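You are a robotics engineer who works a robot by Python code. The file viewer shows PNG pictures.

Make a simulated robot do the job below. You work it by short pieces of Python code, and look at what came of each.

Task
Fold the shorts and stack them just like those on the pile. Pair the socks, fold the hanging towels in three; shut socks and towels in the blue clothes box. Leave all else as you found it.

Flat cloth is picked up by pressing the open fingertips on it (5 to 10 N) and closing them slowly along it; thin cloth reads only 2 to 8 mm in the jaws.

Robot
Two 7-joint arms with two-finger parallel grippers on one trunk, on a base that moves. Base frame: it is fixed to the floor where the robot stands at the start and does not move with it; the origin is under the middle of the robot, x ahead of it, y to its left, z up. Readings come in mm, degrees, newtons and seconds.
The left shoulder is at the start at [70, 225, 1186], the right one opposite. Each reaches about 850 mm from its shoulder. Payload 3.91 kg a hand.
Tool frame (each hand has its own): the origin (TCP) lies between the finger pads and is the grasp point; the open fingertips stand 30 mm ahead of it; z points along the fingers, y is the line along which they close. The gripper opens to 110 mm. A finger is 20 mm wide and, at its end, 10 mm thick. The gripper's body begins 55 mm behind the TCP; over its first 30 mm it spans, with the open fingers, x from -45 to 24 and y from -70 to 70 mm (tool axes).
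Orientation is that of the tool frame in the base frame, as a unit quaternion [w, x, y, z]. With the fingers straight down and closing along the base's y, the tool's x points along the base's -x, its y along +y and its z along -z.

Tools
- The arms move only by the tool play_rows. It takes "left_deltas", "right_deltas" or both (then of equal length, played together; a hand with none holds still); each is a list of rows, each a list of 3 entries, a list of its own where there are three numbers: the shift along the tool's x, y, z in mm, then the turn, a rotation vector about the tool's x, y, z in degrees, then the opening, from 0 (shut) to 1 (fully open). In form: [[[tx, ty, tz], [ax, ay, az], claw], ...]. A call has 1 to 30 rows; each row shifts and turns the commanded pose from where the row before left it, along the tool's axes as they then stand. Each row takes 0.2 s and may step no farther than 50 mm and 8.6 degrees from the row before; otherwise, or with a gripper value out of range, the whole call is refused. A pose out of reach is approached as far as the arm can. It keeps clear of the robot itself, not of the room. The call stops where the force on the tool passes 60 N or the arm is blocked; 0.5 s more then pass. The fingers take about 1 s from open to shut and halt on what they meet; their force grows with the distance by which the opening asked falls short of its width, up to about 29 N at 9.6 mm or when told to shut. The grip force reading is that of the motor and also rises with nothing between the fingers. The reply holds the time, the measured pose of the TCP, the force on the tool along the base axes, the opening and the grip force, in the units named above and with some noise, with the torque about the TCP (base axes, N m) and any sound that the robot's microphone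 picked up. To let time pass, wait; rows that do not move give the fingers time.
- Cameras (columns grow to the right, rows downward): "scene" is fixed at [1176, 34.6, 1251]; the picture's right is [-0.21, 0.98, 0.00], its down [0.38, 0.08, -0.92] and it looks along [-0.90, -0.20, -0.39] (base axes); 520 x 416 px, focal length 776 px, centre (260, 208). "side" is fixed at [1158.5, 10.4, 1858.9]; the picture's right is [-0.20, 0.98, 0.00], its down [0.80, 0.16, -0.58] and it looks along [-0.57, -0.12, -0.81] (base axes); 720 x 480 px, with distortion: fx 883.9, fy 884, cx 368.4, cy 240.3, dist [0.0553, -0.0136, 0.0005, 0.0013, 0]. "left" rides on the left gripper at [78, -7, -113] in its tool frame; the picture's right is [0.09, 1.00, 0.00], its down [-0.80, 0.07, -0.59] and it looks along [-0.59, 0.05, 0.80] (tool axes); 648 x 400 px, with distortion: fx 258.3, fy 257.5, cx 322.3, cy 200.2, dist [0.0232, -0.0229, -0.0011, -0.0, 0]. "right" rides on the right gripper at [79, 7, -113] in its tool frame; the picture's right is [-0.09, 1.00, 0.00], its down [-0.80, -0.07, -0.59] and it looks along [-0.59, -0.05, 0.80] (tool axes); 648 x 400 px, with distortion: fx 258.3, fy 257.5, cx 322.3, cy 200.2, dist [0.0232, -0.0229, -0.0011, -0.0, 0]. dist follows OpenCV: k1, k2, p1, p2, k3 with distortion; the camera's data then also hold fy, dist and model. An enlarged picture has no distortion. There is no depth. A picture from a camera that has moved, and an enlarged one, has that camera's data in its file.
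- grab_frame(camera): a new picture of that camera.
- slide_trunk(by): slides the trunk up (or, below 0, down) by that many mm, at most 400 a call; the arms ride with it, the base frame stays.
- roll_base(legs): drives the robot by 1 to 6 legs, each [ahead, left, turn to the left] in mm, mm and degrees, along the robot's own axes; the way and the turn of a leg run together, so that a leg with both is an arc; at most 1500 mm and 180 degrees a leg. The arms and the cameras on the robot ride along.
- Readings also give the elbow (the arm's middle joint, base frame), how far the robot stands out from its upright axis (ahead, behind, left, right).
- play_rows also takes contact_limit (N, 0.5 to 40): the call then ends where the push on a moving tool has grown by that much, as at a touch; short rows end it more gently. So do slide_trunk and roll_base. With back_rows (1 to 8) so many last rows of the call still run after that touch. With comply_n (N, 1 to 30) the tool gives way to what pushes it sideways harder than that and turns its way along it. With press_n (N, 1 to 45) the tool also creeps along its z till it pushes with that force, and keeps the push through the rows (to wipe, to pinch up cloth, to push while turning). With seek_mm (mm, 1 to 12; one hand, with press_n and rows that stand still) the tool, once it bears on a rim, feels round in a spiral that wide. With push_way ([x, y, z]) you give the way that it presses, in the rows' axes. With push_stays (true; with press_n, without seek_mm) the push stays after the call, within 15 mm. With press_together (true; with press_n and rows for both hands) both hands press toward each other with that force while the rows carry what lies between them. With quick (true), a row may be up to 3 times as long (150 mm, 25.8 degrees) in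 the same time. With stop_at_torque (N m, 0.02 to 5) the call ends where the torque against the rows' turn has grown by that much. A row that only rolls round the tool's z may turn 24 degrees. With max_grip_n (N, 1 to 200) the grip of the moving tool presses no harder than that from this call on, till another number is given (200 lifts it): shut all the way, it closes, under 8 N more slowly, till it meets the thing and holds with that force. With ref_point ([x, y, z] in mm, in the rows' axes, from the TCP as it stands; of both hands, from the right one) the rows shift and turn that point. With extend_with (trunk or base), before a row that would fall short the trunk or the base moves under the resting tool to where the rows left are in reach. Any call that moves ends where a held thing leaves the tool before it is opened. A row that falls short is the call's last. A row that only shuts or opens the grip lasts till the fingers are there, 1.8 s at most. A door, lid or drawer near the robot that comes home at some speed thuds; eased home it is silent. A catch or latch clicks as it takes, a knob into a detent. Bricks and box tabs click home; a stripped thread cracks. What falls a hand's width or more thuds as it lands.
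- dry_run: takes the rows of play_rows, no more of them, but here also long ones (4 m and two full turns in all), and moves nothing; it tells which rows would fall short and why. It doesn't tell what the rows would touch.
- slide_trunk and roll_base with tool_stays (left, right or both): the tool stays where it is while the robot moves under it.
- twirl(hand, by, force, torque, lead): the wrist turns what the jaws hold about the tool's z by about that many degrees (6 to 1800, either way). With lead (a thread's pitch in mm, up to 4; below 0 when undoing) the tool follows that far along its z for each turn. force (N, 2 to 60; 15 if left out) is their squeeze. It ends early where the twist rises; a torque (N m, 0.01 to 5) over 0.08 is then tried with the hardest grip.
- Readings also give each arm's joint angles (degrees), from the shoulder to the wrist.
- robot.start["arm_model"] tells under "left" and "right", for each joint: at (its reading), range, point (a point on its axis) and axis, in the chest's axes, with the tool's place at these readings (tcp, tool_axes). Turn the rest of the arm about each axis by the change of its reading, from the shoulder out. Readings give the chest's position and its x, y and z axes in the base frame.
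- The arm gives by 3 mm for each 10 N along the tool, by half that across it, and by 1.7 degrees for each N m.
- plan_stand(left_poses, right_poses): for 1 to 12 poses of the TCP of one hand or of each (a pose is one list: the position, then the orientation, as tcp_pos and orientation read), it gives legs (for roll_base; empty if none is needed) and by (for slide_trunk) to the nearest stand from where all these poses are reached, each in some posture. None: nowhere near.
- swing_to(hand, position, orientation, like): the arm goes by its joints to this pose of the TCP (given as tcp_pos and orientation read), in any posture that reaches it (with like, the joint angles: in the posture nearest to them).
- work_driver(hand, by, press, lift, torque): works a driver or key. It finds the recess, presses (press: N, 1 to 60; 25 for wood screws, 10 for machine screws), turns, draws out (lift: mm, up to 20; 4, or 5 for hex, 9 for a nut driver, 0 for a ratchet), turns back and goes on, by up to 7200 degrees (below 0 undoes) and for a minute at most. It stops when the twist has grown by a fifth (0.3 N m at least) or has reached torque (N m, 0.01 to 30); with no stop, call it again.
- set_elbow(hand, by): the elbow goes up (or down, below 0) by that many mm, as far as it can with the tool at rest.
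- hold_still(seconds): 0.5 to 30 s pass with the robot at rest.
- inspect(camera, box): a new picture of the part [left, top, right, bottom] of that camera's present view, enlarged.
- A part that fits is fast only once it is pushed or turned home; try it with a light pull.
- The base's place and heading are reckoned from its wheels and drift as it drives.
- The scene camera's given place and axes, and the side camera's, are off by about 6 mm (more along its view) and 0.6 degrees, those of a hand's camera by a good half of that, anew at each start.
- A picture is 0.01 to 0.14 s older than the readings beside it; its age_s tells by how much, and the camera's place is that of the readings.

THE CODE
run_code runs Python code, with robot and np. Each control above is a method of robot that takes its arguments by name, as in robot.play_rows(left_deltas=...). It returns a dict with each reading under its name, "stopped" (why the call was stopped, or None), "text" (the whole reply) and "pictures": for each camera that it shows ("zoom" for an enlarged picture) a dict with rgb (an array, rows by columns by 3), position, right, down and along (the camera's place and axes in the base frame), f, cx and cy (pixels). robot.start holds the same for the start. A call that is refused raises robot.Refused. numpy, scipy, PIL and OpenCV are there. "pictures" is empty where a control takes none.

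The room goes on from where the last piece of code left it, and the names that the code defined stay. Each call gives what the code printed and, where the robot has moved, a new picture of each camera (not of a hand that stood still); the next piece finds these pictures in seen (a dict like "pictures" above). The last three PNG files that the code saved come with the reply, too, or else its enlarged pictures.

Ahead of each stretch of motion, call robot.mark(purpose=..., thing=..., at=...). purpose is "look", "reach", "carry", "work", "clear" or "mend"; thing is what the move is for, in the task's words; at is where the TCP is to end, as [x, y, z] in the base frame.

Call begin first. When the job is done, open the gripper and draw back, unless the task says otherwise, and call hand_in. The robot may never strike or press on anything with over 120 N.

Request:
begin()

```text
The code runs in /workdir/runs/start0.
clock: 0.0
left_tcp_pos: [508.0, 58.6, 1055.1]
left_orientation: [-0.001, 0.0, 1.0, 0.001]
left_wrist_force: [0.0, 0.0, 0.0]
left_wrist_torque: [0.0, 0.0, 0.0]
left_opening: 109.9
left_grip_force: 0.0
left_joint angles: [126.6, 14.6, -116.6, 88.0, -75.3, 35.7, 159.7]
left_elbow: [312.0, 283.0, 1355.0]
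right_tcp_pos: [416.3, -345.5, 1046.6]
right_orientation: [-0.001, 0.0, 1.0, 0.001]
right_wrist_force: [0.0, 0.0, 0.0]
right_wrist_torque: [0.0, 0.0, 0.0]
right_opening: 109.9
right_grip_force: 0.0
right_joint angles: [-18.7, 126.0, 24.3, 115.0, -75.4, 30.8, 132.6]
right_elbow: [146.0, -463.0, 1353.9]
trunk travel left (down, up): [-681.0, 259.0]
robot x, y, heading: [0.7, -1.6, -0.0]
stands out: [560.0, 260.0, 360.0, 550.0]
chest position: [4.6, -1.5, 1186.2]
chest axes: [[1.0, 0.0, -0.0039], [0.0, 1.0, 0.0013], [0.0039, -0.0013, 1.0]]
at 0 s; pictures: scene, right, left, side
```

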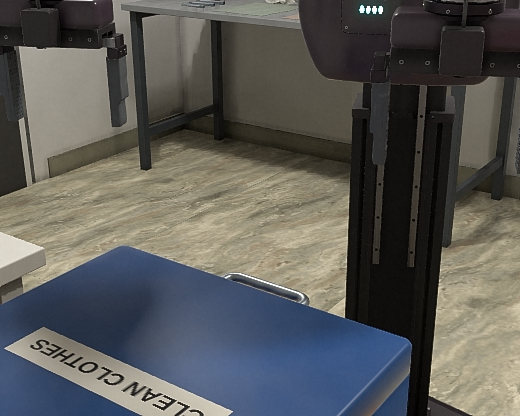

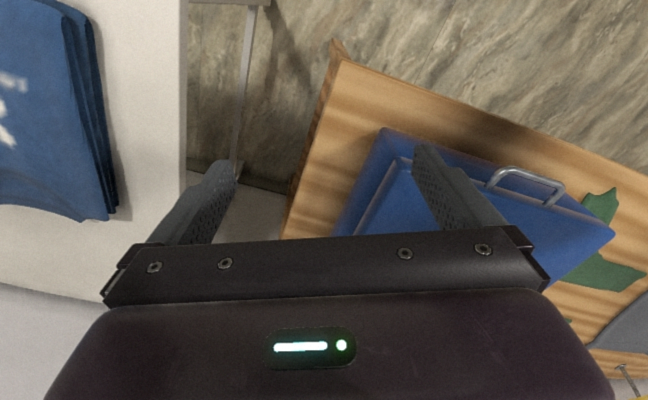

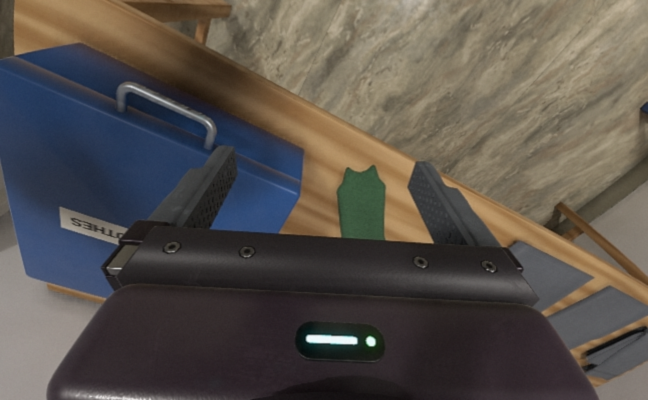

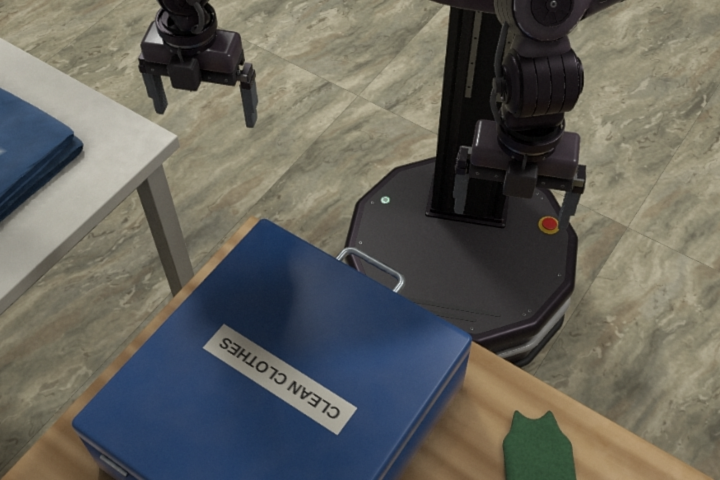

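```python
import json, cv2
from PIL import Image
print(robot.start.keys())
for k,v in robot.start.items():
    if k not in('pictures','text'): print(k, v)
for k,v in robot.start['pictures'].items():
    print(k,{a:(b if a!='rgb' else b.shape) for a,b in v.items()})
print([m for m in dir(robot) if not m.startswith('_')])
P=robot.start['pictures']
for c in ['left','right']:
    Image.fromarray(cv2.resize(P[c]['rgb'][::-1,::-1],None,fx=2,fy=2,interpolation=cv2.INTER_CUBIC)).save(f'{c}_up.png')
```

```text
dict_keys(['stopped', 'text', 'clock', 'left_tcp_pos', 'left_orientation', 'left_wrist_force', 'left_wrist_torque', 'left_opening', 'left_grip_force', 'left_joint angles', 'left_elbow', 'right_tcp_pos', 'right_orientation', 'right_wrist_force', 'right_wrist_torque', 'right_opening', 'right_grip_force', 'right_joint angles', 'right_elbow', 'trunk travel left (down, up)', 'robot x, y, heading', 'stands out', 'chest position', 'chest axes', 'pictures', 'arm_model'])
stopped None
clock 0.0
left_tcp_pos [508.0, 58.6, 1055.1]
left_orientation [-0.001, 0.0, 1.0, 0.001]
left_wrist_force [0.0, 0.0, 0.0]
left_wrist_torque [0.0, 0.0, 0.0]
left_opening 109.9
left_grip_force 0.0
left_joint angles [126.6, 14.6, -116.6, 88.0, -75.3, 35.7, 159.7]
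left_elbow [312.0, 283.0, 1355.0]
right_tcp_pos [416.3, -345.5, 1046.6]
right_orientation [-0.001, 0.0, 1.0, 0.001]
right_wrist_force [0.0, 0.0, 0.0]
right_wrist_torque [0.0, 0.0, 0.0]
right_opening 109.9
right_grip_force 0.0
right_joint angles [-18.7, 126.0, 24.3, 115.0, -75.4, 30.8, 132.6]
right_elbow [146.0, -463.0, 1353.9]
trunk travel left (down, up) [-681.0, 259.0]
robot x, y, heading [0.7, -1.6, -0.0]
stands out [560.0, 260.0, 360.0, 550.0]
chest position [4.6, -1.5, 1186.2]
chest axes [[1.0, 0.0, -0.0039], [0.0, 1.0, 0.0013], [0.0039, -0.0013, 1.0]]
arm_model {'left': {'at': [126.56, 14.58, -116.6, 88.02, -75.31, 35.66, 159.7], 'range': [[-66.0, 170.0], [-23.0, 147.0], [-147.0, 147.0], [2.0, 144.0], [-84.0, 84.0], [-115.0, 115.0], [-172.0, 172.0]], 'point': [[65.4, 156.6, 0.2], [65.4, 226.6, 0.2], [135.1, 249.3, 52.3], [306.9, 285.0, 169.5], [457.4, 46.6, 123.5], [498.7, 61.6, 62.8], [499.0, 61.6, 7.8]], 'axis': [[0.0, -1.0, 0.0013], [-0.5989, 0.0011, 0.8009], [-0.7751, -0.2525, -0.5792], [0.4452, 0.4323, -0.7842], [-0.7591, -0.2822, -0.5866], [-0.3465, 0.9381, -0.003], [-0.0053, 0.0012, 1.0]], 'slides': [False, False, False, False, False, False, False], 'tcp': [499.7, 61.4, -127.2], 'tool_axes': [[-1.0, 0.0006, -0.0053], [0.0006, 1.0, -0.0012], [0.0053, -0.0012, -1.0]]}, 'right': {'at': [-18.71, 126.0, 24.29, 114.97, -75.44, 30.85, 132.63], 'range': [[-66.0, 170.0], [-23.0, 147.0], [-147.0, 147.0], [2.0, 144.0], [-84.0, 84.0], [-115.0, 115.0], [-172.0, 172.0]], 'point': [[65.4, -153.4, 0.7], [65.4, -223.4, 0.7], [82.1, -296.2, 51.0], [140.7, -461.1, 168.8], [380.4, -314.0, 118.8], [406.9, -342.4, 54.6], [407.2, -342.5, -0.4]], 'axis': [[0.0, -1.0, 0.0013], [-0.9484, 0.0004, 0.317], [0.1864, -0.8083, 0.5585], [-0.1563, 0.5369, 0.8291], [0.5783, -0.6307, 0.5175],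 [0.7356, 0.6774, 0.0034], [0.0062, -0.0017, -1.0]], 'slides': [False, False, False, False, False, False, False], 'tcp': [408.1, -342.7, -135.4], 'tool_axes': [[-1.0, -0.0001, -0.0062], [-0.0001, 1.0, -0.0017], [0.0062, -0.0017, -1.0]]}}
scene {'position': array([1176. ,   34.6, 1251. ]), 'right': array([-0.2145,  0.9767,  0.    ]), 'down': array([ 0.3772,  0.0828, -0.9224]), 'along': array([-0.9009, -0.1979, -0.3862]), 'f': 776.3, 'cx': 260.0, 'cy': 208.0, 'age_s': 0.117, 'rgb': (416, 520, 3)}
right {'position': array([ 338.2, -337.9, 1160.8]), 'right': array([ 8.87e-02,  9.96e-01, -2.00e-04]), 'down': array([ 0.8025, -0.0713,  0.5923]), 'along': array([ 0.59  , -0.0527, -0.8057]), 'f': 258.3, 'cx': 322.3, 'cy': 200.2, 'fy': 257.5, 'dist': array([ 0.0232, -0.0229, -0.0011, -0.    ,  0.    ]), 'model': 'radial', 'age_s': 0.039, 'rgb': (400, 648, 3)}
left {'position': array([ 430.2,   51. , 1168.4]), 'right': array([-0.0866,  0.9963,  0.001 ]), 'down': array([0.8031, 0.0693, 0.5918]), 'along': array([ 0.5895,  0.052 , -0.8061]), 'f': 258.3, 'cx': 322.3, 'cy': 200.2, 'fy': 257.5, 'dist': array([ 0.0232, -0.0229, -0.0011, -0.    ,  0.    ]), 'model': 'radial', 'age_s': 0.027, 'rgb': (400, 648, 3)}
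side {'position': array([1158.5,   10.4, 1858.9]), 'right': array([-0.2023,  0.9793,  0.    ]), 'down': array([ 0.7964,  0.1646, -0.5819]), 'along': array([-0.5699, -0.1177, -0.8132]), 'f': 883.9, 'cx': 368.4, 'cy': 240.3, 'fy': 884.0, 'dist': array([ 0.0553, -0.0136,  0.0005,  0.0013,  0.    ]), 'model': 'radial', 'age_s': 0.122, 'rgb': (480, 720, 3)}
['Refused', 'start']
at 0 s; pictures: left_up.png, right_up.png
```

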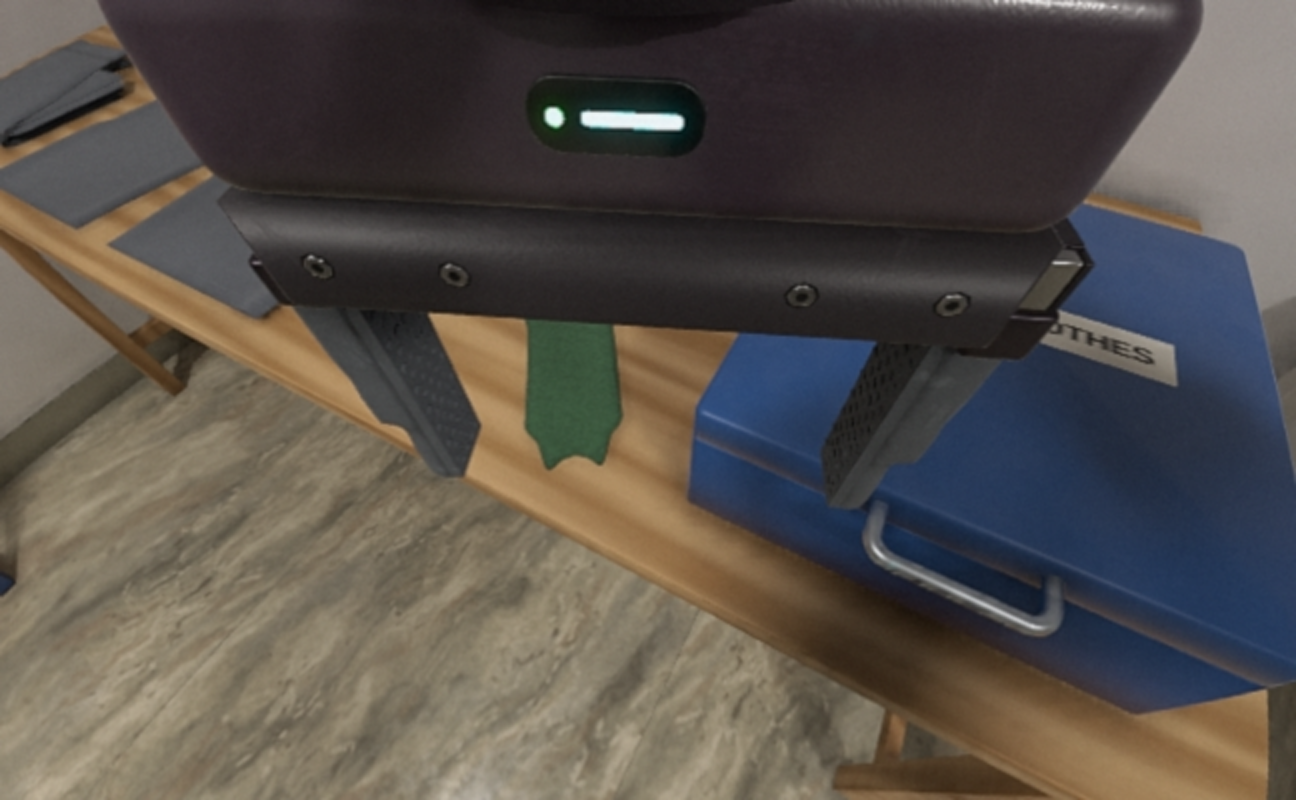

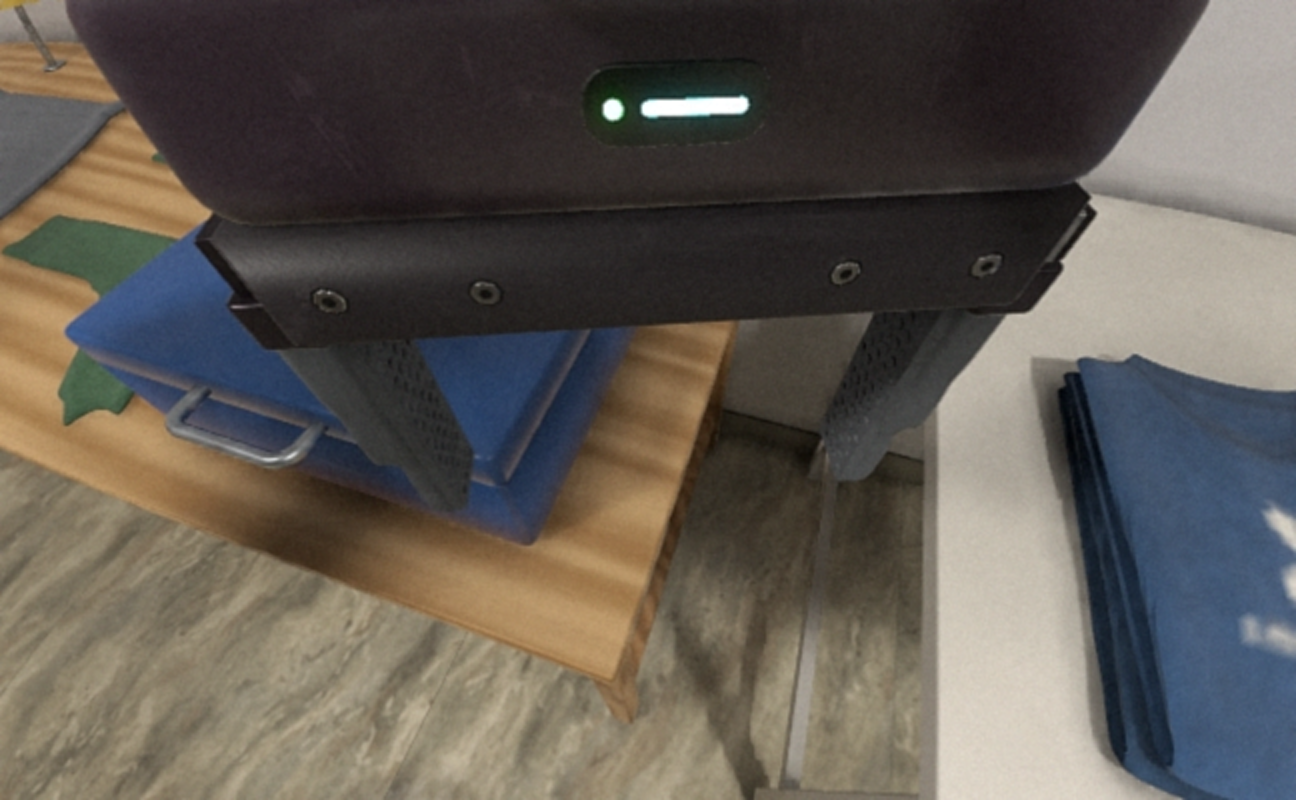

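```python
from scipy.spatial.transform import Rotation as Rot
np.set_printoptions(precision=1,suppress=True,linewidth=150)
def Kof(c): return np.array([[c['f'],0,c['cx']],[0,c.get('fy',c['f']),c['cy']],[0,0,1.]])
def Dof(c): return np.array(c['dist'],float) if c.get('dist') is not None else np.zeros(5)
def Rc(c): return np.array([c['right'],c['down'],c['along']],float)
def ray(c,u,v):
    p=cv2.undistortPointsIter(np.array([[[u,v]]],float),Kof(c),Dof(c),None,None,(3,50,1e-9))[0,0]
    d=Rc(c).T@np.array([p[0],p[1],1.]); return np.array(c['position'],float),d/np.linalg.norm(d)
def onz(c,u,v,z):
    o,d=ray(c,u,v); return o+d*(z-o[2])/d[2]
def tri(*obs):
    A=np.zeros((3,3));b=np.zeros(3);L=[]
    for c,u,v in obs:
        o,d=ray(c,u,v);M=np.eye(3)-np.outer(d,d);A+=M;b+=M@o;L.append((o,M))
    p=np.linalg.solve(A,b); return p,np.array([np.linalg.norm(M@(p-o)) for o,M in L])
def proj(c,pts):
    pts=np.atleast_2d(np.array(pts,float)); q=(pts-np.array(c['position']))@Rc(c).T
    x=q[:,0]/q[:,2];y=q[:,1]/q[:,2];k1,k2,p1,p2,k3=Dof(c);r2=x*x+y*y
    f=1+k1*r2+k2*r2**2+k3*r2**3
    xd=x*f+2*p1*x*y+p2*(r2+2*x*x);yd=y*f+p1*(r2+2*y*y)+2*p2*x*y
    uv=np.c_[c['f']*xd+c['cx'],c.get('fy',c['f'])*yd+c['cy']]
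    uv[(q[:,2]<=0)|(r2>2.6)]=-1e4
    return uv
S0=robot.start['pictures']
for c in ['left','right','side','scene']:
    Image.fromarray(cv2.resize(S0[c]['rgb'],None,fx=2,fy=2,interpolation=cv2.INTER_CUBIC)).save(f'{c}_0.png')
# box top corners
print('box FR',tri((S0['side'],262,219),(S0['scene'],125,246)))
print('box FL',tri((S0['side'],472,337),(S0['scene'],411,341),(S0['left'],299,195),(S0['right'],614,234)))
print('sock tip',tri((S0['side'],517,410),(S0['left'],348,166)),tri((S0['side'],549,411),(S0['left'],374,165),(S0['right'],614,187)))
print('table corner',tri((S0['side'],254,217),(S0['right'],341,60)))
print('white tbl corner',tri((S0['side'],178,138),(S0['scene'],45,250)))
```

```text
box FR (array([ 471.8, -274.6,  890.4]), array([5.7, 5.7]))
box FL (array([614.2,  34.5, 907.8]), array([9.3, 5.9, 4.1, 1.4]))
sock tip (array([634.5, 106.2, 787.6]), array([5.8, 5.8])) (array([628.1, 147.2, 788.7]), array([6.1, 7.1, 1.3]))
table corner (array([ 394.4, -322. ,  781.4]), array([3.8, 3.8]))
white tbl corner (array([ 238.4, -500.7,  751.7]), array([4.8, 4.8]))
at 0 s; pictures: right_0.png, side_0.png, scene_0.png
```

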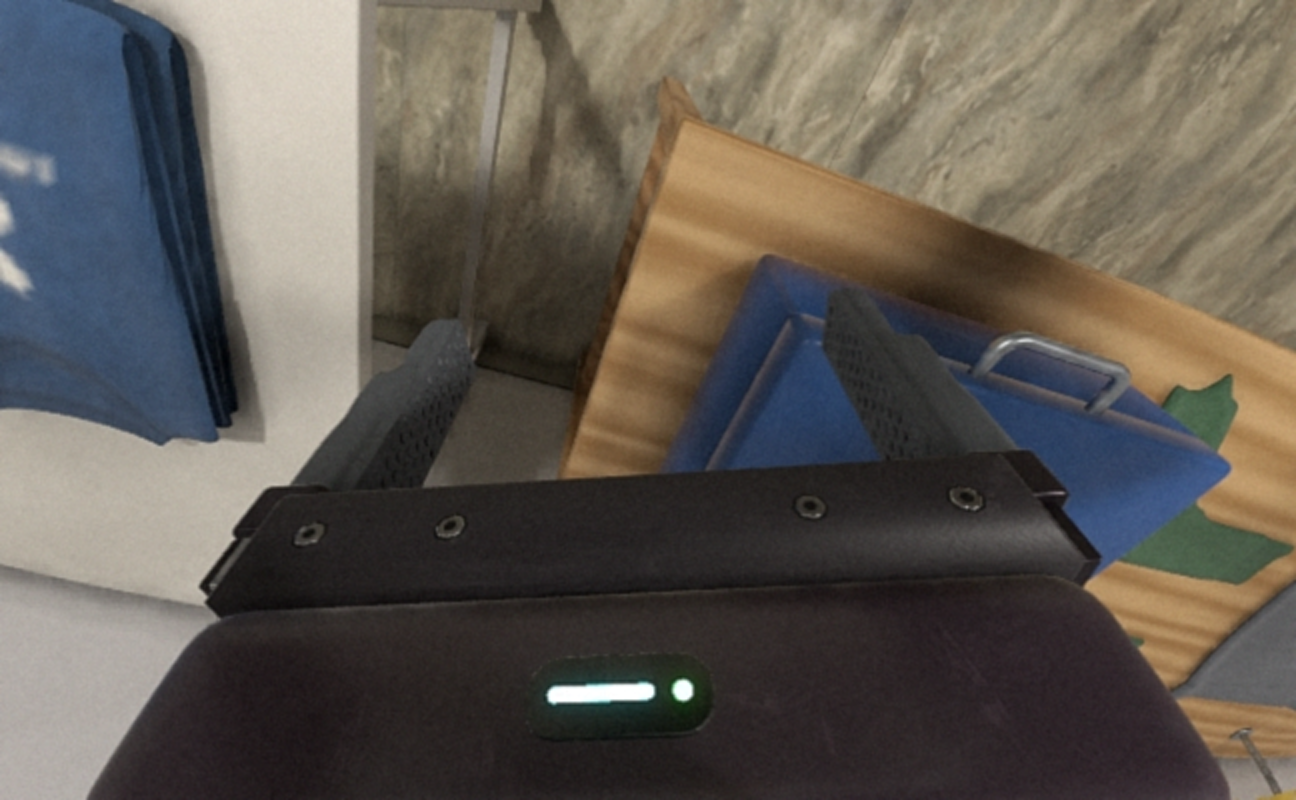

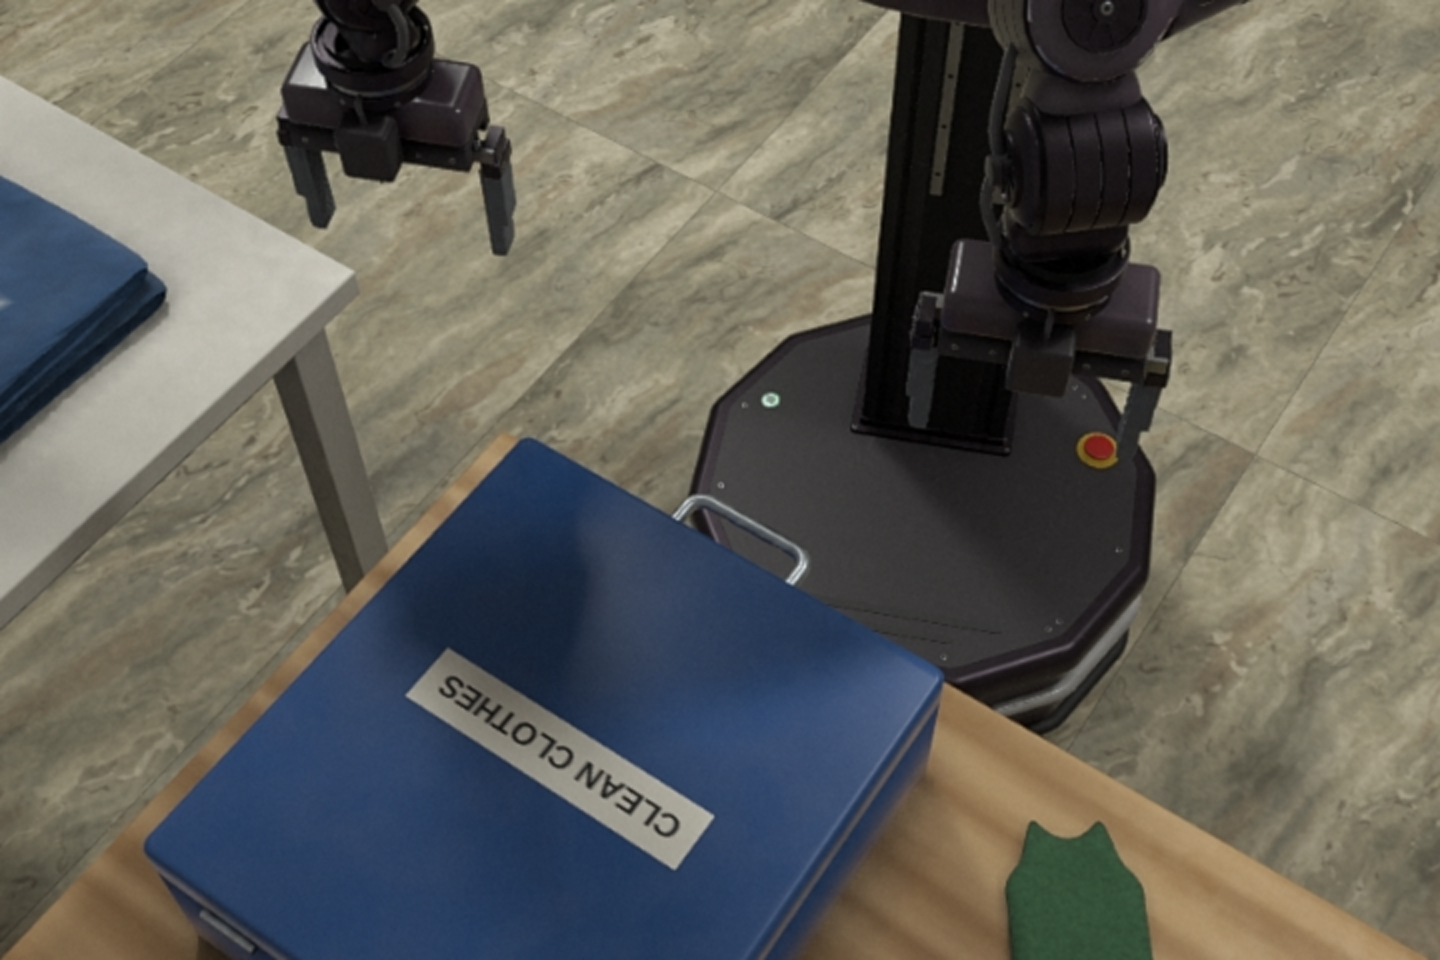

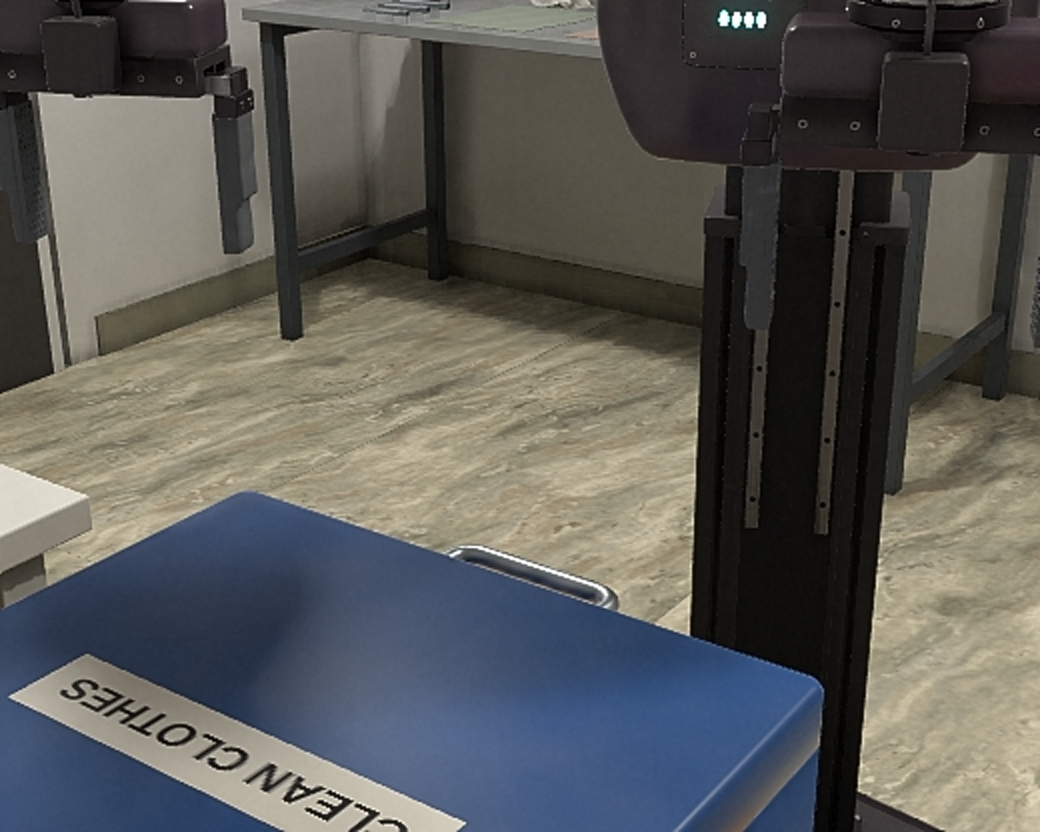

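```python
ZT=785.
for c,pts in [('right',[(341,60),(450,95),(560,138),(645,173)]),('left',[(130,4),(300,97),(410,158),(540,226),(645,282)]),('side',[(254,217),(475,343),(600,416),(712,479)])]:
    Q=np.array([onz(S0[c],u,v,ZT) for u,v in pts]); print(c,Q[:,:2].tolist(), np.degrees(np.arctan2(*(Q[-1]-Q[0])[[0,1]])))
def ortho(cams,xr,yr,z,res=2.,ang=0,org=(0,0),mask=True,grid=100):
    # view: up = +a, left = +b in a frame turned by ang about org
    a=np.arange(xr[1],xr[0],-res);b=np.arange(yr[1],yr[0],-res)
    A,B=np.meshgrid(a,b,indexing='ij');ca,sa=np.cos(np.radians(ang)),np.sin(np.radians(ang))
    X=org[0]+ca*A-sa*B;Y=org[1]+sa*A+ca*B
    pts=np.c_[X.ravel(),Y.ravel(),np.full(X.size,z)]
    out=np.zeros(A.shape+(3,),np.uint8)
    for c in cams:
        uv=proj(c,pts).reshape(A.shape+(2,)).astype(np.float32)
        im=cv2.remap(c['rgb'],uv[...,0],uv[...,1],cv2.INTER_CUBIC)
        h,w=c['rgb'].shape[:2]
        ok=(uv[...,0]>=0)&(uv[...,0]<w-1)&(uv[...,1]>=0)&(uv[...,1]<h-1)
        if mask and w==648 and h==400:
            m=np.zeros((400,648),np.uint8)
            cv2.fillPoly(m,[np.array([[40,400],[60,340],[100,285],[105,255],[130,225],[520,225],[545,270],[560,310],[620,400]])],1)
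            mm=cv2.remap(m,uv[...,0],uv[...,1],cv2.INTER_NEAREST); ok&=mm==0
        out[ok]=im[ok]
    out=np.ascontiguousarray(out)
    if grid:
        ov=out.copy()
        for v in range(int(np.ceil(xr[0]/grid))*grid,int(xr[1])+1,grid):
            r=int(round((xr[1]-v)/res));cv2.line(ov,(0,r),(out.shape[1],r),(255,255,0),1);cv2.putText(out,str(v),(2,r-2),0,.4,(255,255,0),1);cv2.putText(ov,str(v),(2,r-2),0,.4,(255,255,0),1)
        for v in range(int(np.ceil(yr[0]/grid))*grid,int(yr[1])+1,grid):
            r=int(round((yr[1]-v)/res));cv2.line(ov,(r,0),(r,out.shape[0]),(255,255,0),1);cv2.putText(out,str(v),(r+2,12),0,.4,(255,255,0),1);cv2.putText(ov,str(v),(r+2,12),0,.4,(255,255,0),1)
        out=cv2.addWeighted(out,.7,ov,.3,0)
    return out
def save(a,n): Image.fromarray(np.ascontiguousarray(a)).save(n)
save(ortho([S0['right'],S0['left']],(200,1400),(-400,2000),ZT,2,ang=-24),'o.png')
save(ortho([S0['left'],S0['right']],(200,1400),(-400,2000),ZT,2,ang=-24),'o2.png')
```

```text
right [[392.37919599570847, -318.6988712118835], [448.9322231903777, -170.678048835833], [528.046807001381, 10.303685316452174], [605.5459919149555, 193.84257460999436]] 22.58250310264881
left [[443.07095600237227, -175.69754941759604], [531.9256320846432, 28.44740401481608], [612.527773801803, 211.56181038068559], [737.4070278278957, 510.99075611424155], [897.4858962161829, 906.6246780678965]] 22.77518758327087
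side [[398.4157269518455, -324.3831685444189], [546.4570907618141, 33.83920744336171], [620.0553067619883, 206.6121294415417], [675.8010699597614, 345.1313881816335]] 22.504626063796557
at 0 s; pictures: o.png, o2.png
```

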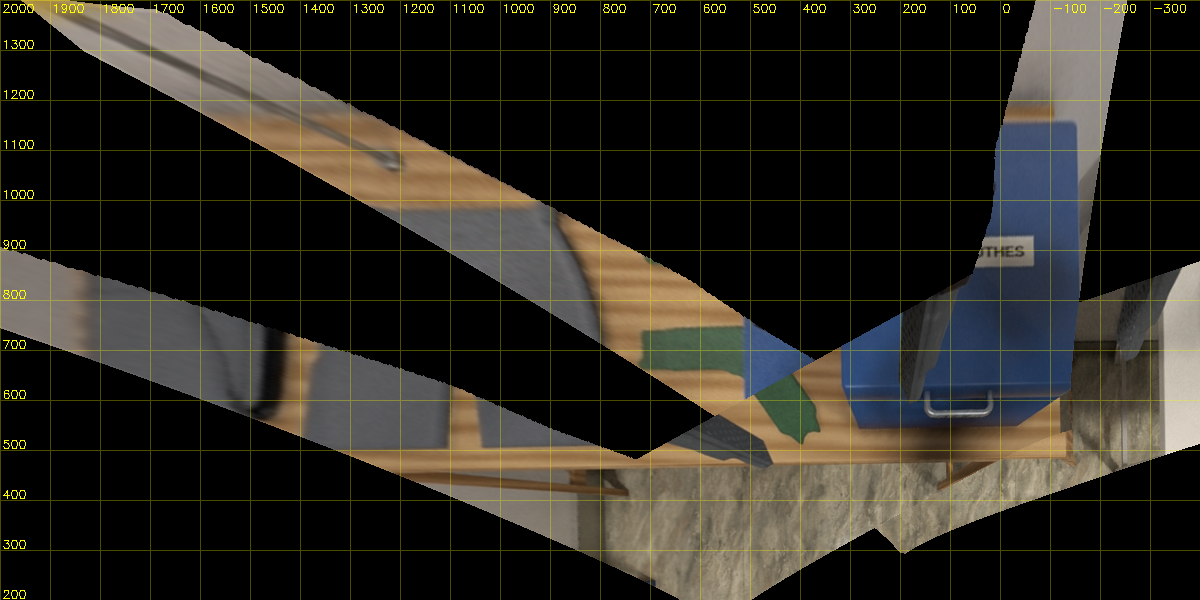

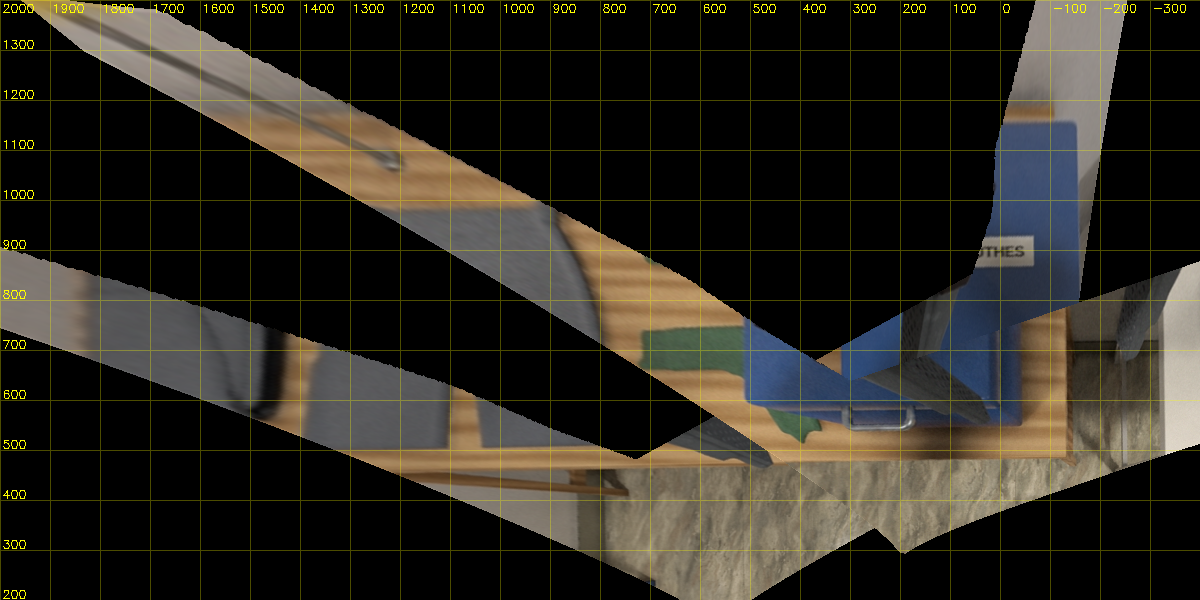

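```python
def zoom(cam,box,name=None,flip=True):
    r=robot.inspect(camera=cam,box=[int(v) for v in box]); z=r['pictures']['zoom']
    if name: save(z['rgb'][::-1,::-1] if (flip and cam in('left','right')) else z['rgb'],name)
    return z
z1=zoom('left',[500,220,648,400],'z1.png'); print(z1['rgb'].shape,{a:b for a,b in z1.items() if a!='rgb'})
z2=zoom('right',[540,220,648,400],'z2.png')
z3=zoom('left',[448,0,648,260],'z3.png')
```

```text
(398, 648, 3) {'position': array([ 430.2,   51. , 1168.4]), 'right': array([-0.1,  1. ,  0. ]), 'down': array([0.8, 0.1, 0.6]), 'along': array([ 0.6,  0.1, -0.8]), 'f': 491.5, 'cx': -120.3, 'cy': -38.0, 'age_s': 0.027}
at 0 s; pictures: z1.png, z2.png, z3.png
```

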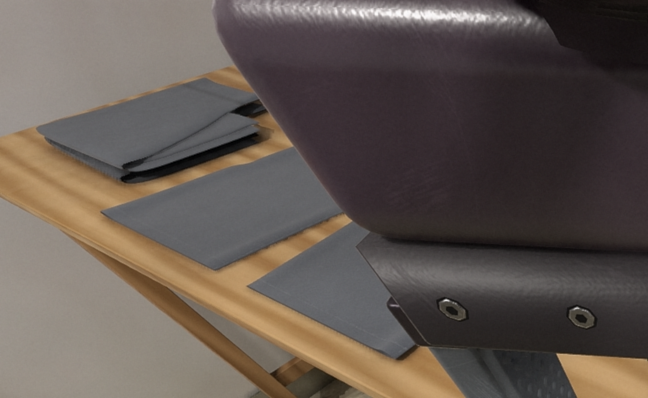

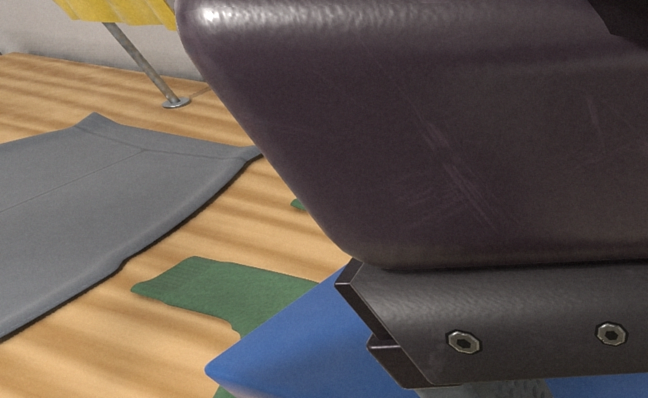

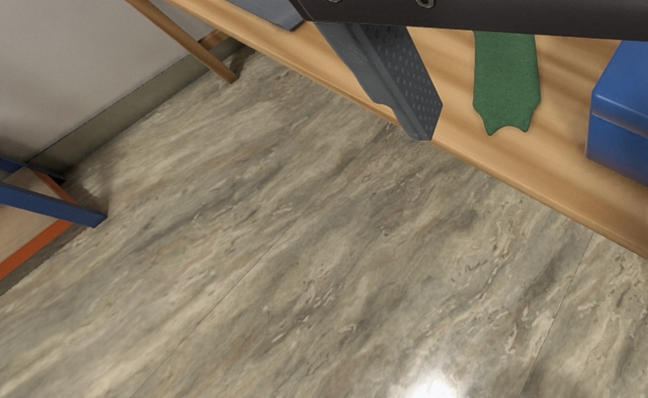

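```python
ANG=-22.6
def RT(ang=None):
    a=np.radians(ANG if ang is None else ang);return np.array([[np.cos(a),-np.sin(a),0],[np.sin(a),np.cos(a),0],[0,0,1]])
def toT(p): return np.array(p,float)@RT()
def fromT(p): return np.array(p,float)@RT().T
def unflip(c,u,v): h,w=c['rgb'].shape[:2]; return c,w-1-u,h-1-v
for n,(u,v) in dict(rackfoot=(98,227),rackback=(62,180),wallbase=(150,137),wallbase2=(240,62),tableleg=(236,84),rackrail=(0,280)).items():
    print(n,toT(onz(*unflip(z3,u,v),0)))
for n,(u,v) in dict(tblcorner=(0,137),pileFL=(48,143),pileFR=(128,184),pileBR=(262,140),legL_out=(102,212),legL_in=(215,269),legR_in=(249,287),legR_out=(400,360)).items():
    print(n,toT(onz(*unflip(z1,u,v),ZT)))
for n,(u,v) in dict(rackfoot=(177,103),waistL=(95,113),waistR=(262,152)).items():
    print(n,toT(onz(*unflip(z2,u,v),ZT)))
print(toT(robot.start['left_tcp_pos']),toT(robot.start['right_tcp_pos']))
```

```text
rackfoot [ -19.7 1642.     0. ]
rackback [   5.6 1925.3    0. ]
wallbase [ 237.7 1834.5    0. ]
wallbase2 [ 620.3 1875.5    0. ]
tableleg [ 538.  1781.4    0. ]
rackrail [-230.  1725.6    0. ]
tblcorner [ 579.8 1833.3  785. ]
pileFL [ 607.4 1730.   785. ]
pileFR [ 596.7 1446.7  785. ]
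pileBR [ 784.5 1413.7  785. ]
legL_out [ 536.3 1387.5  785. ]
legL_in [ 533.2 1097.3  785. ]
legR_in [ 531.3 1020.7  785. ]
legR_out [531.7 745.3 785. ]
rackfoot [1111.1 1195.6  785. ]
waistL [1032.6 1294.4  785. ]
waistR [1006.4  867.9  785. ]
[ 446.5  249.3 1055.1] [ 517.1 -159.  1046.6]
at 0 s; pictures: none, as the robot has not moved
```

```python
ST=dict(robot.start)
def upd(r):
    for k,v in r.items():
        if k not in('pictures','text'): ST[k]=v
    return r
def q2R(q): return Rot.from_quat([q[1],q[2],q[3],q[0]]).as_matrix()
def R2q(R): q=Rot.from_matrix(R).as_quat(); return [float(q[3]),float(q[0]),float(q[1]),float(q[2])]
R0=np.diag([-1.,1,-1])
def rot(ax,d): return Rot.from_euler(ax,d,degrees=True).as_matrix()
def ori(yaw=0,tilt=0,lean=0,spin=0):
    # table/robot frame. tilt: fingers point ahead; lean: fingers point left; spin about the vertical first, yaw last
    return rot('z',yaw)@rot('y',-tilt)@rot('x',lean)@rot('z',spin)@R0
def cur(h): return np.array(ST[h+'_tcp_pos'],float),q2R(ST[h+'_orientation'])
CL={'left':1.,'right':1.}
def torows(h,poses,start=None):
    p,R=start or cur(h);rows=[]
    for pp,RR,c in poses:
        rows.append([(R.T@(pp-p)).tolist(),Rot.from_matrix(R.T@RR).as_rotvec(degrees=True).tolist(),float(np.clip(c,0,1))]);p,R=pp,RR
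    return rows
def seg(A,B,s):
    rv=Rot.from_matrix(A[1].T@B[1]).as_rotvec()
    return (A[0]+(B[0]-A[0])*s,A[1]@Rot.from_rotvec(rv*s).as_matrix(),A[2]+(B[2]-A[2])*s)
def nseg(A,B,v,w): return max(np.linalg.norm(B[0]-A[0])/v,np.degrees(Rot.from_matrix(A[1].T@B[1]).magnitude())/w)
def plan(W,v=40,w=7.5):
    # W: {hand:[(p,R,claw),...]} in base frame, the same count for both hands
    W={h:[(*cur(h),CL[h])]+[(np.array(p,float),R,c) for p,R,c in L] for h,L in W.items()}
    n=len(next(iter(W.values())))-1;out={h:[] for h in W}
    vs=v if hasattr(v,'__len__') else [v]*n
    for i in range(n):
        k=max(1,int(np.ceil(max(nseg(L[i],L[i+1],vs[i],w) for L in W.values())-1e-6)))
        for h,L in W.items(): out[h]+=[seg(L[i],L[i+1],(j+1)/k) for j in range(k)]
    return out
def brief(r=None):
    s=f"t={ST['clock']} stopped={ST['stopped']} base={ST['robot x, y, heading']} chestz={ST['chest position'][2]} out={ST['stands out']}"
    for h in('left','right'):
        p,R=cur(h);s+=f"\n {h}: T{toT(p)} z{np.round(toT(R[:,2])*100)} x{np.round(toT(R[:,0])*100)} F{toT(ST[h+'_wrist_force'])} open {ST[h+'_opening']} grip {ST[h+'_grip_force']} J{ST[h+'_joint angles']} elb{toT(ST[h+'_elbow'])}"
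    print(s)
    if r is not None:
        for l in r['text'].split('\n'):
            if not any(l.startswith(k) for k in('left_','right_','clock','trunk travel','robot x','stands out','chest ')): print('  >',l)
def play(P,dry=False,quiet=False,**kw):
    n=len(next(iter(P.values())));r=None
    if dry:
        idx=list(range(n)) if n<=30 else sorted(set(np.linspace(0,n-1,30).round().astype(int)))
        r=robot.dry_run(**{h+'_deltas':torows(h,[L[i] for i in idx]) for h,L in P.items()}); print(n,'rows:',r['text']);return r
    rows={h:torows(h,L) for h,L in P.items()}
    for i in range(0,n,30):
        r=upd(robot.play_rows(**{h+'_deltas':rows[h][i:i+30] for h in P},**kw))
        for h in P: CL[h]=rows[h][i:i+30][-1][2]
        if r['stopped']: break
    if not quiet: brief(r)
    return r
def go(W,v=40,w=7.5,**kw): return play(plan(W,v,w),**kw)
def TP(p,R=None,c=1.): return (fromT(p),RT()@(ori() if R is None else R),c)
def baseT():
    x,y,h=ST['robot x, y, heading'];return toT([x,y,0])[:2],h-ANG
def leg_to(a,b,hd=0):
    x,y,h=ST['robot x, y, heading'];t=fromT([a,b,0])[:2]-[x,y];th=np.radians(ANG+hd-h)
    d=rot('z',-h)[:2,:2]@t
    if abs(th)>1e-4:
        V=np.array([[np.sin(th),-(1-np.cos(th))],[1-np.cos(th),np.sin(th)]])/th;d=np.linalg.solve(V,d)
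    return [float(d[0]),float(d[1]),float(np.degrees(th))]
def mark(purpose,thing,pT): robot.mark(purpose=purpose,thing=thing,at=[float(v) for v in fromT(pT)])
W={'left':[([400,230,1190],ori(0,15),1)],'right':[([430,-230,1220],ori(0,42),1)]}
r=go(W,dry=True); print(r.keys())
print(leg_to(130,1060))
```

```text
7 rows: every row is in reach
dict_keys(['stopped', 'text', 'every row is in reach', 'pictures'])
[336.3591755238421, 1022.0230233502726, -22.600000000000005]
at 0 s; pictures: scene, side
```

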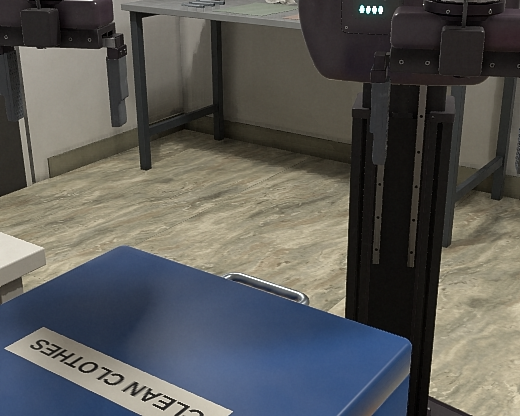

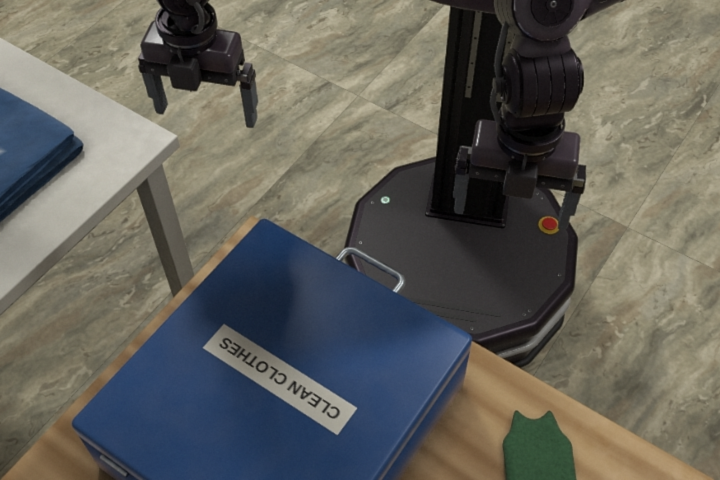

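```python
W={'left':[([400,230,1220],ori(0,10),1)],'right':[([440,-230,1230],ori(0,48),1)]}
robot.mark(purpose='look',thing='shorts, pile and hanging towels',at=[400,230,1220])
r=go(W)
V1=r['pictures']
mark('reach','shorts',[530,1290,1220])
r=upd(robot.roll_base(legs=[leg_to(130,1060)]));brief(r);print(baseT())
V2=r['pictures'];print(V1.keys(),V2.keys())
```

```text
t=2.7 stopped=None base=[0.7, -1.6, -0.0] chestz=1185.9 out=[470.0, 260.0, 490.0, 530.0]
 left: T[ 284.6  364.5 1215.4] z[ 16.   7. -99.] x[-91. -38. -17.] F[ 0.2 -0.   0.3] open 109.9 grip 0.2 J[169.8, 40.6, -131.9, 113.0, -83.9, 48.2, 145.7] elb[ -41.8  425.6 1417. ]
 right: T[ 491.9  -43.1 1230.8] z[ 69.  28. -67.] x[-62. -26. -74.] F[-0.2  2.1 -2.2] open 109.9 grip 0.1 J[7.0, 127.8, 39.5, 134.8, -64.9, 13.8, 162.6] elb[ 231.7 -395.3 1381. ]
  > left hand out of reach, approached as far as the arm can: row 7 (row 7: joint 1, 5 at its end (1 is at the shoulder); short by 7.0 mm and 0.0 degrees)
  > left joints allow a turn about the tool's z of: [310.0, -20.0]
  > right joints allow a turn about the tool's z of: [10.0, -340.0]
t=8.4 stopped=None base=[535.3, 942.3, -22.0] chestz=1185.9 out=[470.0, 260.0, 490.0, 530.0]
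 left: T[ 536.  1305.5 1215.7] z[ 17.   0. -99.] x[-99.  -1. -17.] F[ 0.2  0.3 -0.7] open 109.9 grip 0.0 J[169.9, 40.6, -131.8, 113.0, -84.0, 48.2, 145.7] elb[ 256.7 1485.8 1417. ]
 right: T[ 575.3  850.1 1230.9] z[ 75.   1. -67.] x[-67.  -1. -75.] F[ 0.7  1.4 -1.8] open 109.9 grip 0.1 J[7.3, 127.5, 39.5, 135.1, -64.9, 13.6, 162.8] elb[ 202.1  620.3 1379. ]
(array([ 132.1, 1075.7]), 0.6000000000000014)
dict_keys([]) dict_keys([])
at 8 s; pictures: scene, right, left, side
```

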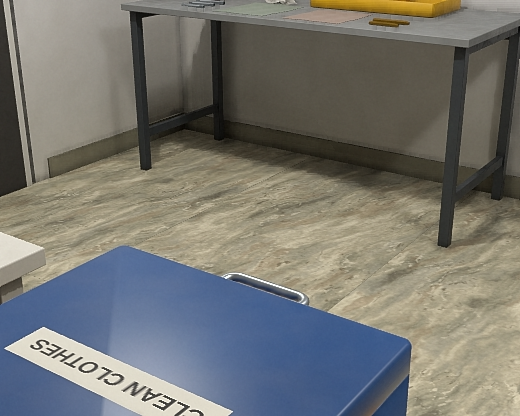

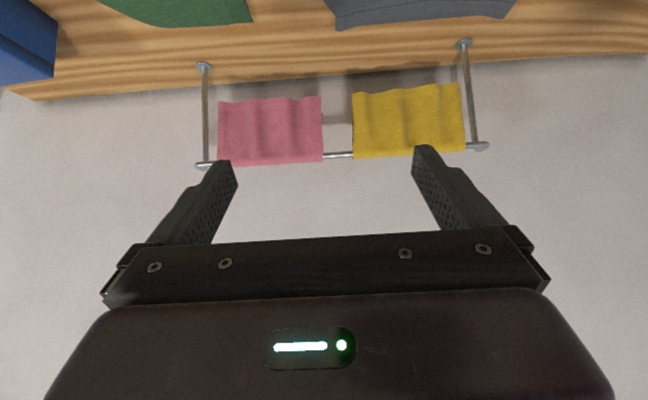

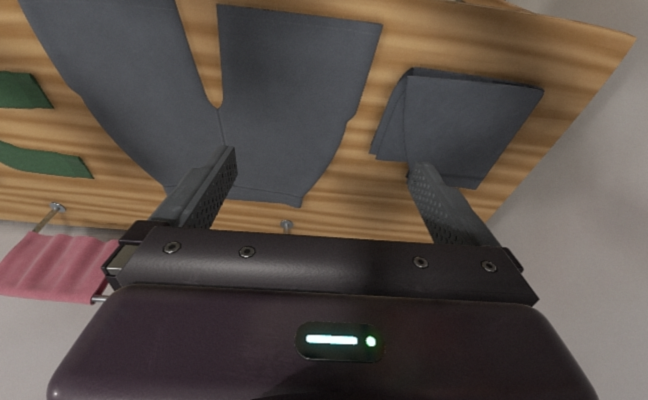

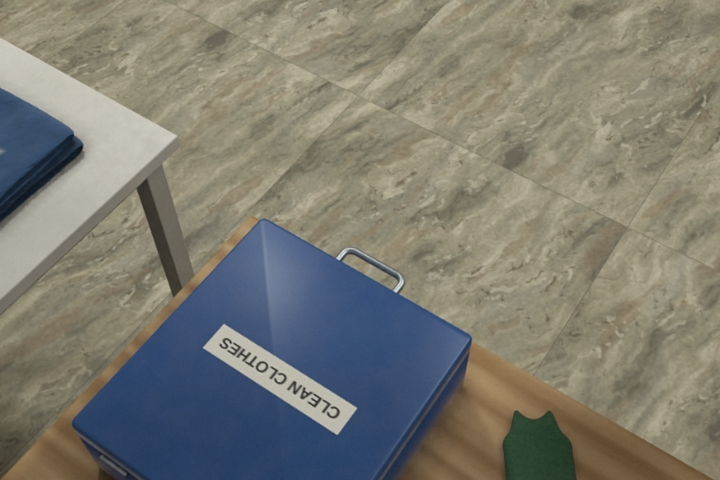

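```python
V2=dict(seen)
zp=zoom('left',[360,50,560,200],'z1.png')
zs=zoom('left',[10,0,400,230],'z2.png')
save(ortho([V2['right'],V2['left']],(450,1250),(300,1900),ZT,1.25,ang=ANG),'o.png')
print({a:b for a,b in zp.items() if a!='rgb'},zp['rgb'].shape)
```

```text
{'position': array([ 904.8, 1028.2, 1314. ]), 'right': array([ 0.3,  1. , -0. ]), 'down': array([ 0.7, -0.2,  0.7]), 'along': array([ 0.7, -0.2, -0.7]), 'f': 681.3, 'cx': -40.1, 'cy': 397.7, 'age_s': 0.035} (398, 648, 3)
at 8 s; pictures: z1.png, z2.png, o.png
```

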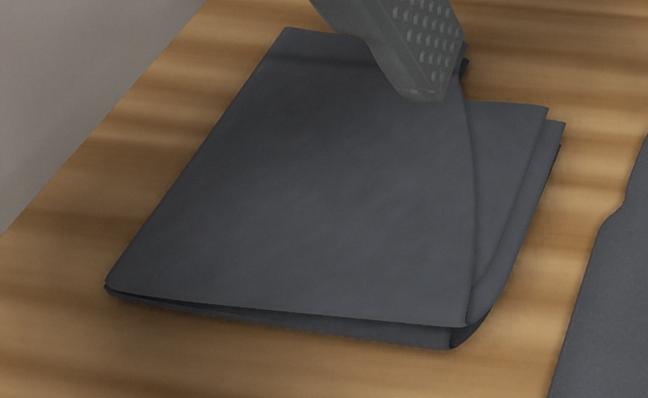

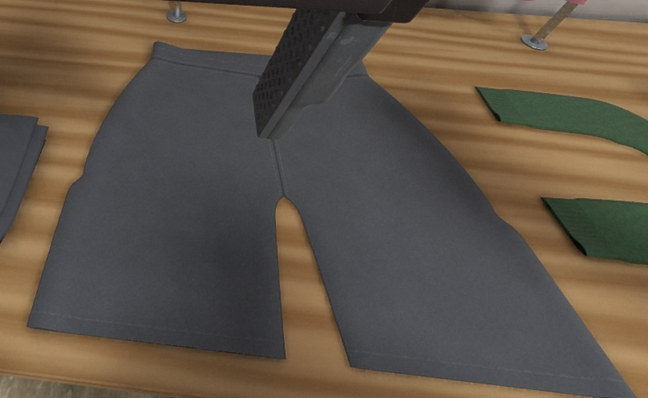

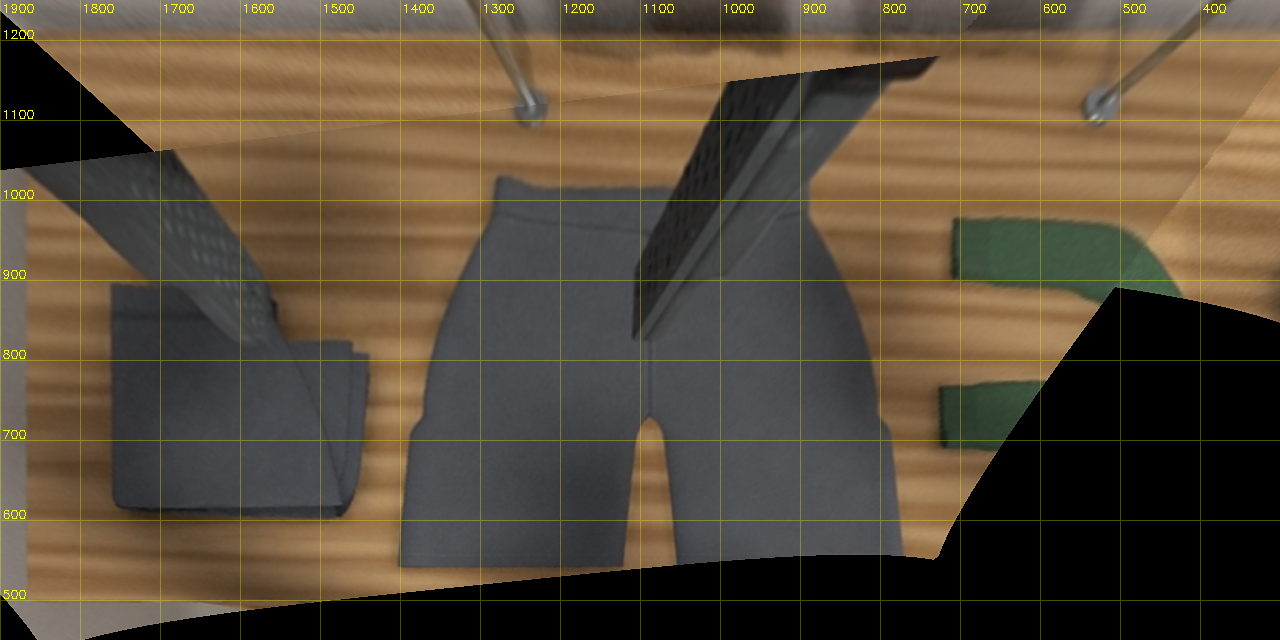

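```python
def boost(a,g=0.6,s=2):
    a=(255*(a/255.)**g).astype(np.uint8);return cv2.resize(np.ascontiguousarray(a),None,fx=s,fy=s,interpolation=cv2.INTER_CUBIC)
za=zoom('left',[365,55,475,125]);zb=zoom('left',[360,115,490,195]);zc=zoom('left',[450,55,560,125])
for z,n in((za,'z1.png'),(zb,'z2.png'),(zc,'z3.png')): save(boost(z['rgb'][::-1,::-1]),n)
```

```text
at 8 s; pictures: z1.png, z2.png, z3.png
```

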